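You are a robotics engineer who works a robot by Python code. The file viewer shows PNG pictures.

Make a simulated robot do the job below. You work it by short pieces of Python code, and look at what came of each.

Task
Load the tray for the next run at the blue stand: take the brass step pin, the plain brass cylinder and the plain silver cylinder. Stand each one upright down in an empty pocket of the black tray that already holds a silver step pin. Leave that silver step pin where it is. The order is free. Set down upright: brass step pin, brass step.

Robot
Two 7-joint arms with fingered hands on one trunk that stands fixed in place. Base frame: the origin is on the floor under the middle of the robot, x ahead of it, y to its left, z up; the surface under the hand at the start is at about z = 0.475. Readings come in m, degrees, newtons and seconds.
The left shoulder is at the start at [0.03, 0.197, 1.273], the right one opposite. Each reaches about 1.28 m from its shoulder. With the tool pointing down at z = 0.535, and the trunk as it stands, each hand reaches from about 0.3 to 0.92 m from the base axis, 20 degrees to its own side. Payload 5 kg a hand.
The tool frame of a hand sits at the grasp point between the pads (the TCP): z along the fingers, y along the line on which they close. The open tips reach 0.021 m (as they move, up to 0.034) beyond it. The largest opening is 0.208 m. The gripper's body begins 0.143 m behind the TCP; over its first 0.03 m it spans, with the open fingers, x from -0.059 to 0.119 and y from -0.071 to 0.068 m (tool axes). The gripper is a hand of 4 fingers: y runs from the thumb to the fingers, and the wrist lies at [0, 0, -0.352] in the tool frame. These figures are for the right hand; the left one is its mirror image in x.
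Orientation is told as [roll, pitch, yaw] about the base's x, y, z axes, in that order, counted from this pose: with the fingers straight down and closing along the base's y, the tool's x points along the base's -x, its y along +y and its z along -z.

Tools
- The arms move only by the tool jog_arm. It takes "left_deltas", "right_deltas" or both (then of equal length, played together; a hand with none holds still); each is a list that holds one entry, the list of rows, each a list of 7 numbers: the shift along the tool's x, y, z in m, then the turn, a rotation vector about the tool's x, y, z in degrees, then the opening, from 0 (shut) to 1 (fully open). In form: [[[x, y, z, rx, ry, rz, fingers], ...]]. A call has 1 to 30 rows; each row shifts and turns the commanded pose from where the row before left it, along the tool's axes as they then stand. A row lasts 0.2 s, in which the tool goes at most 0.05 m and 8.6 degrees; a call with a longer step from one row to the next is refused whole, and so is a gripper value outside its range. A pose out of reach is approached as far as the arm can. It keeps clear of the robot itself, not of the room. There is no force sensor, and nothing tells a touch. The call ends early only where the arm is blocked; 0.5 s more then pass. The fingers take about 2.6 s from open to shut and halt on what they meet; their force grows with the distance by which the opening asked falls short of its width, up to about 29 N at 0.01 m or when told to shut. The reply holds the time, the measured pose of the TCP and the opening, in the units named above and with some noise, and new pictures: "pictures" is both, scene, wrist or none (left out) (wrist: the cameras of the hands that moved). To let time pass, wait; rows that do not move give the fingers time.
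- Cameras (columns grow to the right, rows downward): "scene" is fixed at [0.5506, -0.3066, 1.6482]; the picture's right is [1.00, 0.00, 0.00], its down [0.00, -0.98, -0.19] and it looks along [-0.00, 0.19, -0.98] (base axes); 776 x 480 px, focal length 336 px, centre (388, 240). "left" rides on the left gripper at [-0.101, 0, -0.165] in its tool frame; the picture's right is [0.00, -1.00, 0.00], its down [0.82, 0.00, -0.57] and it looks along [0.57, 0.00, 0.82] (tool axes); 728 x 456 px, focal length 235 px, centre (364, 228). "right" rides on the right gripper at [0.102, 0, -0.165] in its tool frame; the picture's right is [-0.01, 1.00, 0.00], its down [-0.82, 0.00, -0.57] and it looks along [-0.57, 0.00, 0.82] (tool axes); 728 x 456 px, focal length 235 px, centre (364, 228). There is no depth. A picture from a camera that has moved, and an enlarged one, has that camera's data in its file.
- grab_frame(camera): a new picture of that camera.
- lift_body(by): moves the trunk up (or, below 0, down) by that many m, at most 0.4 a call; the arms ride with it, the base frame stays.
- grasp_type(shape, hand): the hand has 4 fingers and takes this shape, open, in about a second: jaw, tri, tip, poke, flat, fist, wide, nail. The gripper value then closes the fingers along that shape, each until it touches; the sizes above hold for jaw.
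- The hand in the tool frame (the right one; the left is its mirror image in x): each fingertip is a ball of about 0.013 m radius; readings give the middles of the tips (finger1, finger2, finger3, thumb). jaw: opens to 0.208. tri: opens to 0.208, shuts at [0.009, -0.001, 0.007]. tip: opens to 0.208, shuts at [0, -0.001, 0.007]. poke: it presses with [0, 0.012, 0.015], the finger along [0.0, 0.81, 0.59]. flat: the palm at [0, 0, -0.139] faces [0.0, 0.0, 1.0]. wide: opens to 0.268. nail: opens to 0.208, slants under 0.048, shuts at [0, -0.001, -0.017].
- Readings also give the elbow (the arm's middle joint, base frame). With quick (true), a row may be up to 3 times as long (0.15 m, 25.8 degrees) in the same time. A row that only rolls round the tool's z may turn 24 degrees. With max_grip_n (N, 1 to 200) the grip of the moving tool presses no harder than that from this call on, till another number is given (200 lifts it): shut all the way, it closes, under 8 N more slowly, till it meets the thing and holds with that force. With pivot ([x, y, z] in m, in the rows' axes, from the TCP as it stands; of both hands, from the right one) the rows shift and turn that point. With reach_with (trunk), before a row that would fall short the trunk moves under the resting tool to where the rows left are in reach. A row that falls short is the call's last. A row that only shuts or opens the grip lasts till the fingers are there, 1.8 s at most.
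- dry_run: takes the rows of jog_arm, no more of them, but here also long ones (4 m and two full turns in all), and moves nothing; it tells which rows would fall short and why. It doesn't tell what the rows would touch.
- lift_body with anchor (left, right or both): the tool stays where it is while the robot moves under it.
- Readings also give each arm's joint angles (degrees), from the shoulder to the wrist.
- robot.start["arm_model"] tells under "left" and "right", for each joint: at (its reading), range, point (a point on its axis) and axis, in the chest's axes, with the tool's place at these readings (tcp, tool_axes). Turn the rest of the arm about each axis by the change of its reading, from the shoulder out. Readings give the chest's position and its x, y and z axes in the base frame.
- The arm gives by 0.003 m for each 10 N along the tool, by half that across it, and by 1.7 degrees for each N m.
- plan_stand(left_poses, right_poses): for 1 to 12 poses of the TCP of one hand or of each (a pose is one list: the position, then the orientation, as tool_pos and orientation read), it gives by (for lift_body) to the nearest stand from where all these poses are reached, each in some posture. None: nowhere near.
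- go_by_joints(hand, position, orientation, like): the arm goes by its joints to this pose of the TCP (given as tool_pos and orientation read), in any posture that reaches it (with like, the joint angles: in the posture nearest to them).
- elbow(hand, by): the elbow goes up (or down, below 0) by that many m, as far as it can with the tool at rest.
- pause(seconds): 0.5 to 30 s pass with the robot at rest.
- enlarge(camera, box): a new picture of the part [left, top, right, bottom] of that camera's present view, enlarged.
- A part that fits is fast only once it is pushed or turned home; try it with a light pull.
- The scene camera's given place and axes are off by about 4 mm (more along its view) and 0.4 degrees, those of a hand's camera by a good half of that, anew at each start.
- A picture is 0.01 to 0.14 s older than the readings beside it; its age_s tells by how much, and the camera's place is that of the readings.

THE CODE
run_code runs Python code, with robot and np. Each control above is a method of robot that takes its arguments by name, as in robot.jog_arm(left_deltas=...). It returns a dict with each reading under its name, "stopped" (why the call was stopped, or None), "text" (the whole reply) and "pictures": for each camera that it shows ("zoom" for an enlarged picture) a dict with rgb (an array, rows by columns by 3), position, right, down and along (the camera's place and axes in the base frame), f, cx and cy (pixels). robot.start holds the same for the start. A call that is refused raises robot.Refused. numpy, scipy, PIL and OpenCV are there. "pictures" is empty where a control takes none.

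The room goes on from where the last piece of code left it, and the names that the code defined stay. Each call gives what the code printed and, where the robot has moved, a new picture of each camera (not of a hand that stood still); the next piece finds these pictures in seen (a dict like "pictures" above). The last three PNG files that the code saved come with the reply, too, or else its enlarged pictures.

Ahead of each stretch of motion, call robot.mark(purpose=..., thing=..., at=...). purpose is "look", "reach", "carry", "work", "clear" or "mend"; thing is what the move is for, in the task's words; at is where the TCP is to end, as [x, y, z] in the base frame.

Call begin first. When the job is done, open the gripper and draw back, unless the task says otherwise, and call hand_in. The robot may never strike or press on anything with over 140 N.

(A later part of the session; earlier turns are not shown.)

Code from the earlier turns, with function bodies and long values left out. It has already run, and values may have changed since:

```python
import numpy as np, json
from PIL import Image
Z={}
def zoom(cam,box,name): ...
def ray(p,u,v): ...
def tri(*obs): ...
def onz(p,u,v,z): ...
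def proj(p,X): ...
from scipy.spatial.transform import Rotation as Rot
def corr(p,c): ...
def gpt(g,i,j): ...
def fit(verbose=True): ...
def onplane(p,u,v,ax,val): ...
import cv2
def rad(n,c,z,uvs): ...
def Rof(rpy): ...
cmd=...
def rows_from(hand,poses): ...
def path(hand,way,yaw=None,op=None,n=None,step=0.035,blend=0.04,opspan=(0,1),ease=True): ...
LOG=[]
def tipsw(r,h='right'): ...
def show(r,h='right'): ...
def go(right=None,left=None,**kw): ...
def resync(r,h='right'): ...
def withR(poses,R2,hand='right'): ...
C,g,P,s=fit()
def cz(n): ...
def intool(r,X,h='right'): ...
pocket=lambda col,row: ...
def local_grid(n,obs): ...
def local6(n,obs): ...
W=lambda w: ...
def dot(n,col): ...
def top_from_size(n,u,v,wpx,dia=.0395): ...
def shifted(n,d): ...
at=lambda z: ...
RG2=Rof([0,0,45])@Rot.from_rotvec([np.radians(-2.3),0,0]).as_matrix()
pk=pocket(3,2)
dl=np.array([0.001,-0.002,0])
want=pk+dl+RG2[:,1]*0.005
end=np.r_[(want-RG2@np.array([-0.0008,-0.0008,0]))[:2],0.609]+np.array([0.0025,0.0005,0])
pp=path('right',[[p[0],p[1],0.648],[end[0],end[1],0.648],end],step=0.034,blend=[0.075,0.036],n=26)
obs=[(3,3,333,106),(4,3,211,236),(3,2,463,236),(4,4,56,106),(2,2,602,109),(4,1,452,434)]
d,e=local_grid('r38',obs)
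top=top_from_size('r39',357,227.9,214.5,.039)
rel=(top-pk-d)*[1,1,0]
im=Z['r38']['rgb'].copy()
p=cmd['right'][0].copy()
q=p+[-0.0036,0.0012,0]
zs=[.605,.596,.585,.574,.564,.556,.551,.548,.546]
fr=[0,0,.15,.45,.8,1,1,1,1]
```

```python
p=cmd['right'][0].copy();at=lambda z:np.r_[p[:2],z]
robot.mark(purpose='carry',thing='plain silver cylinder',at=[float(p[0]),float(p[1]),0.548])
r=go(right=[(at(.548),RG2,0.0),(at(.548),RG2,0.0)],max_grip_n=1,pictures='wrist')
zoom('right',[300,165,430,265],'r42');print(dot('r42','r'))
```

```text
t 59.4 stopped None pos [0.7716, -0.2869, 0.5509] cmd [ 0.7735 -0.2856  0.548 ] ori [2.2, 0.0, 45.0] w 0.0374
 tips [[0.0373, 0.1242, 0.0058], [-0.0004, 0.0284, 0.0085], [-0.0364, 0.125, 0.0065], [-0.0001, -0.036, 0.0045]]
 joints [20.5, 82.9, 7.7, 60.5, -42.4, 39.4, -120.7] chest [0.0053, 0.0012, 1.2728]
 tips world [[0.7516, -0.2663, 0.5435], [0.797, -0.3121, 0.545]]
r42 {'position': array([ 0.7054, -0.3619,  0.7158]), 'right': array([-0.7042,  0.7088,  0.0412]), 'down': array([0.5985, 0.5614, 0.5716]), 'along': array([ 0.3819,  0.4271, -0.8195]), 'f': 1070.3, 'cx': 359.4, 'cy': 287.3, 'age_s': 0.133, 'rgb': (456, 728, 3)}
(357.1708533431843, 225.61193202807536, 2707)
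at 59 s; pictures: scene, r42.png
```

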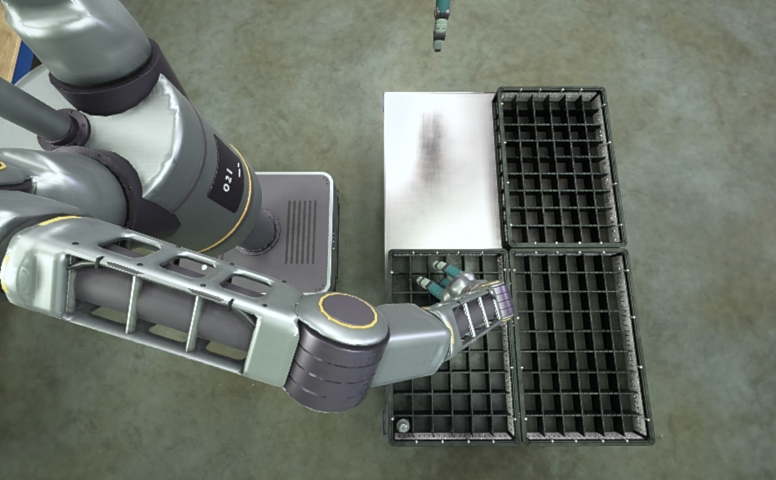

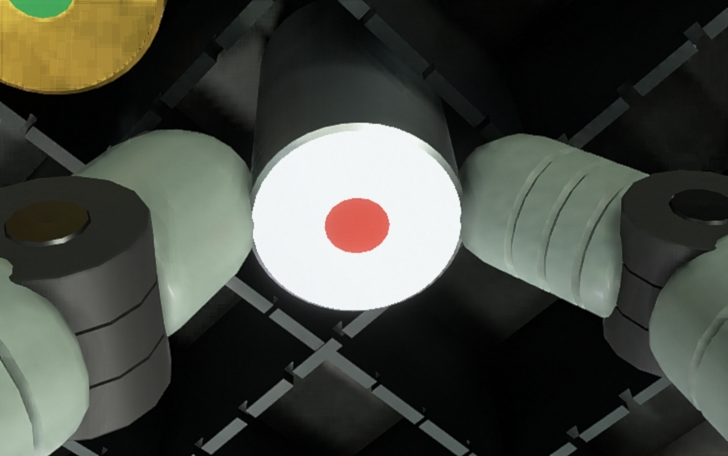

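```python
fin=[0.59,-0.33,0.77]
robot.mark(purpose='clear',thing='plain silver cylinder',at=fin)
head=[(at(.548),RG2,W(.0425)),(at(.553),RG2,W(.046)),(at(.563),RG2,W(.052)),(at(.58),RG2,W(.06))]
save=list(cmd['right']);cmd['right']=list(head[-1])
tail=path('right',[at(.68),fin],yaw=25,op=1.0,n=13,blend=0.08,opspan=(0.05,.9))
# no second ease-in: respace the tail so that it keeps the rising speed
Pd=path('right',[at(.68),fin],n=200,blend=0.08,ease=False)
v=np.array([.024,.03,.034,.035,.035,.035,.033,.028,.02,.012,.005]);u=np.cumsum(v)/v.sum()
Rend=Rof([0,0,25]);rv=Rot.from_matrix(RG2.T@Rend).as_rotvec()
tail=[(Pd[min(199,int(round(x*200))-1)][0],RG2@Rot.from_rotvec(rv*x).as_matrix(),min(1,W(.06)+(1-W(.06))*(k+1)/10)) for k,x in enumerate(u)]
cmd['right']=save
print(np.array([q[0] for q in head+tail]).round(3))
r=go(right=head+tail,max_grip_n=27,pictures='both')
zoom('scene',[420,280,500,360],'s9')
u=proj(corr(r['pictures']['right'],C['r']),pocket(3,3));print(u)
zoom('right',[int(u[0]-80),int(u[1]-55),int(u[0]+80),int(u[1]+55)],'r43')
zoom('scene',[375,350,495,450],'s10')
```

```text
[[ 0.774 -0.286  0.548]
 [ 0.774 -0.286  0.553]
 [ 0.774 -0.286  0.563]
 [ 0.774 -0.286  0.58 ]
 [ 0.773 -0.286  0.603]
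 [ 0.77  -0.286  0.634]
 [ 0.758 -0.289  0.665]
 [ 0.735 -0.295  0.693]
 [ 0.707 -0.302  0.713]
 [ 0.676 -0.309  0.728]
 [ 0.648 -0.316  0.742]
 [ 0.622 -0.322  0.754]
 [ 0.605 -0.326  0.762]
 [ 0.594 -0.329  0.768]
 [ 0.59  -0.33   0.77 ]]
t 63.4 stopped None pos [0.5877, -0.3301, 0.7716] cmd [ 0.59 -0.33  0.77] ori [-0.2, 0.0, 25.0] w 0.1902
 tips [[0.0366, 0.1557, -0.0124], [-0.0001, 0.1118, 0.0087], [-0.0373, 0.1553, -0.0118], [0.0, -0.1145, 0.006]]
 joints [11.7, 46.5, -7.4, 111.9, -42.5, 20.7, -91.6] chest [0.0054, 0.0011, 1.2745]
 tips world [[0.5406, -0.2288, 0.7625], [0.6361, -0.4339, 0.766]]
s9 {'position': array([ 0.5506, -0.3066,  1.6482]), 'right': array([1.    , 0.0018, 0.    ]), 'down': array([ 0.0017, -0.9827, -0.1853]), 'along': array([-3.000e-04,  1.853e-01, -9.827e-01]), 'f': 2014.6, 'cx': -44.0, 'cy': -240.0, 'age_s': 0.12, 'rgb': (480, 776, 3)}
[317.18122477 220.74842272]
r43 {'position': array([ 0.4957, -0.3718,  0.9356]), 'right': array([-0.4171,  0.9089, -0.001 ]), 'down': array([0.7456, 0.3428, 0.5714]), 'along': array([ 0.5198,  0.2375, -0.8207]), 'f': 973.0, 'cx': 558.8, 'cy': 261.2, 'age_s': 0.132, 'rgb': (456, 728, 3)}
s10 {'position': array([ 0.5506, -0.3066,  1.6482]), 'right': array([1.    , 0.0018, 0.    ]), 'down': array([ 0.0017, -0.9827, -0.1853]), 'along': array([-3.000e-04,  1.853e-01, -9.827e-01]), 'f': 1611.7, 'cx': 162.4, 'cy': -528.0, 'age_s': 0.12, 'rgb': (480, 776, 3)}
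at 64 s; pictures: scene, right, s9.png, r43.png, s10.png
```

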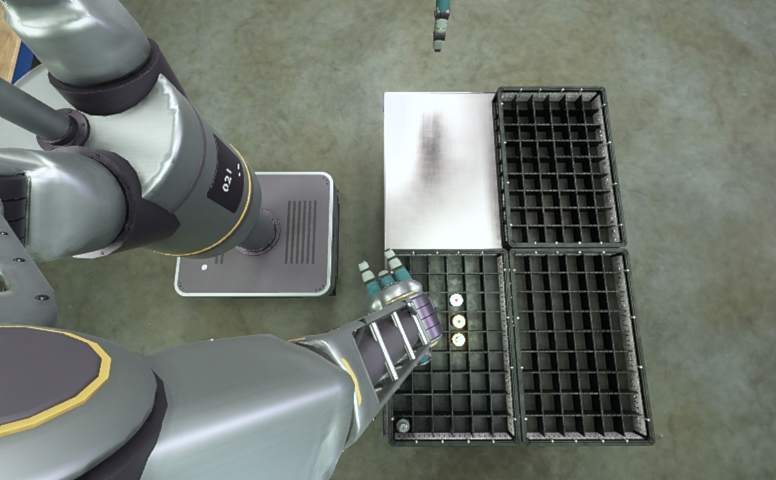

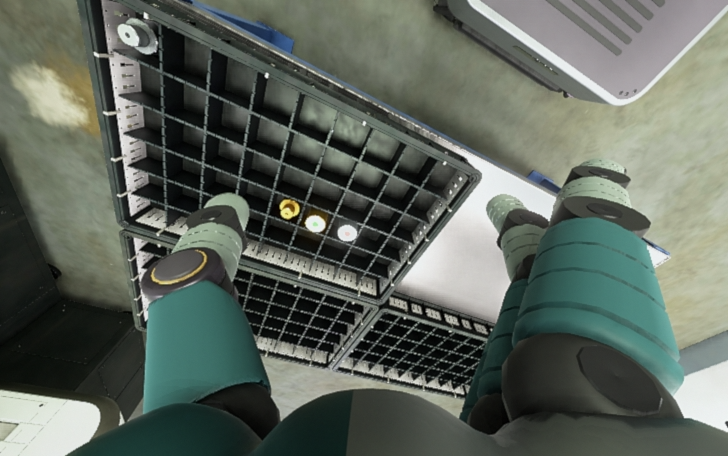

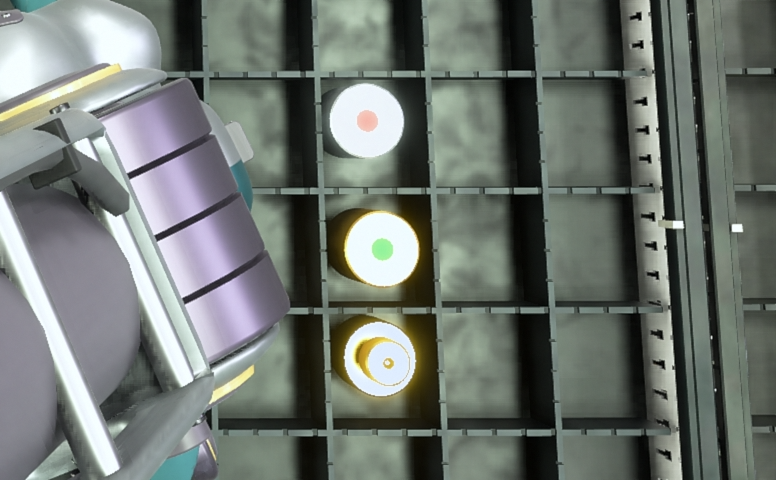

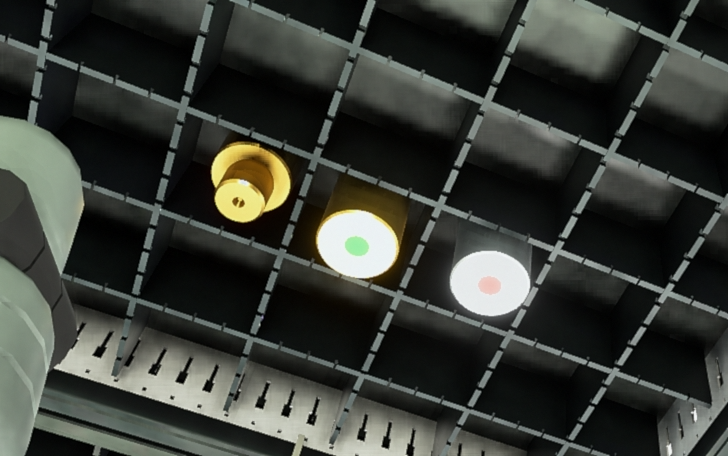

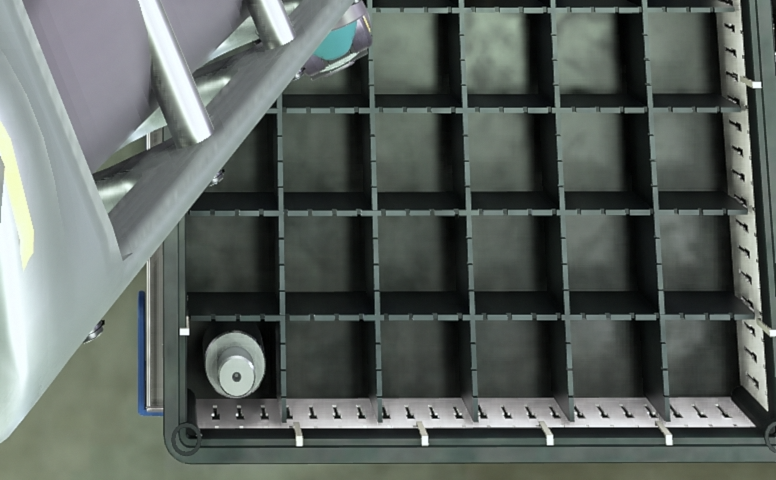

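```python
ds,e1=local_grid('s9',[(3,2,317,74),(4,2,427,73.5),(3,3,321,191),(4,3,433,190.5),(3,4,325,310),(4,4,439,310),(3,5,330,432),(4,5,444,432),(5,3,545,190),(5,5,559,431)])
dr,e2=local_grid('r43',[(3,5,184,107),(3,4,315,157),(3,3,440,206),(3,2,557,252),(4,5,157,210),(4,4,281,253),(4,3,399,295),(2,4,355,49),(2,3,487,102),(2,2,609,155)])
print(ds,e1,dr,e2)
for n,a,b,row in (('brass pin',(387.5,363),(238.5,202),4),('brass cyl',(382,249),(357,246),3),('silver cyl',(367,120.5),(490,285),2)):
    X,res=tri((shifted('s9',ds),*a),(shifted('r43',dr),*b));print(n,(X-pocket(3,row)).round(4),res)
print('silver step pin top above dividers',round(P['spin'][2]-g[2],4))
```

```text
[ 0.0007 -0.0011 -0.0012] 0.6 [ 0.0002 -0.0025  0.0003] 2.1
brass pin [-0.0012  0.0053  0.014 ] [0.0001, 0.0001]
brass cyl [-0.002   0.0011  0.0159] [0.0, 0.0]
silver cyl [-0.0071  0.0057  0.0157] [0.0, 0.0]
silver step pin top above dividers 0.012
at 64 s; pictures: none, as the robot has not moved
```

Request:
hand_in()

```text
Handed in.
```

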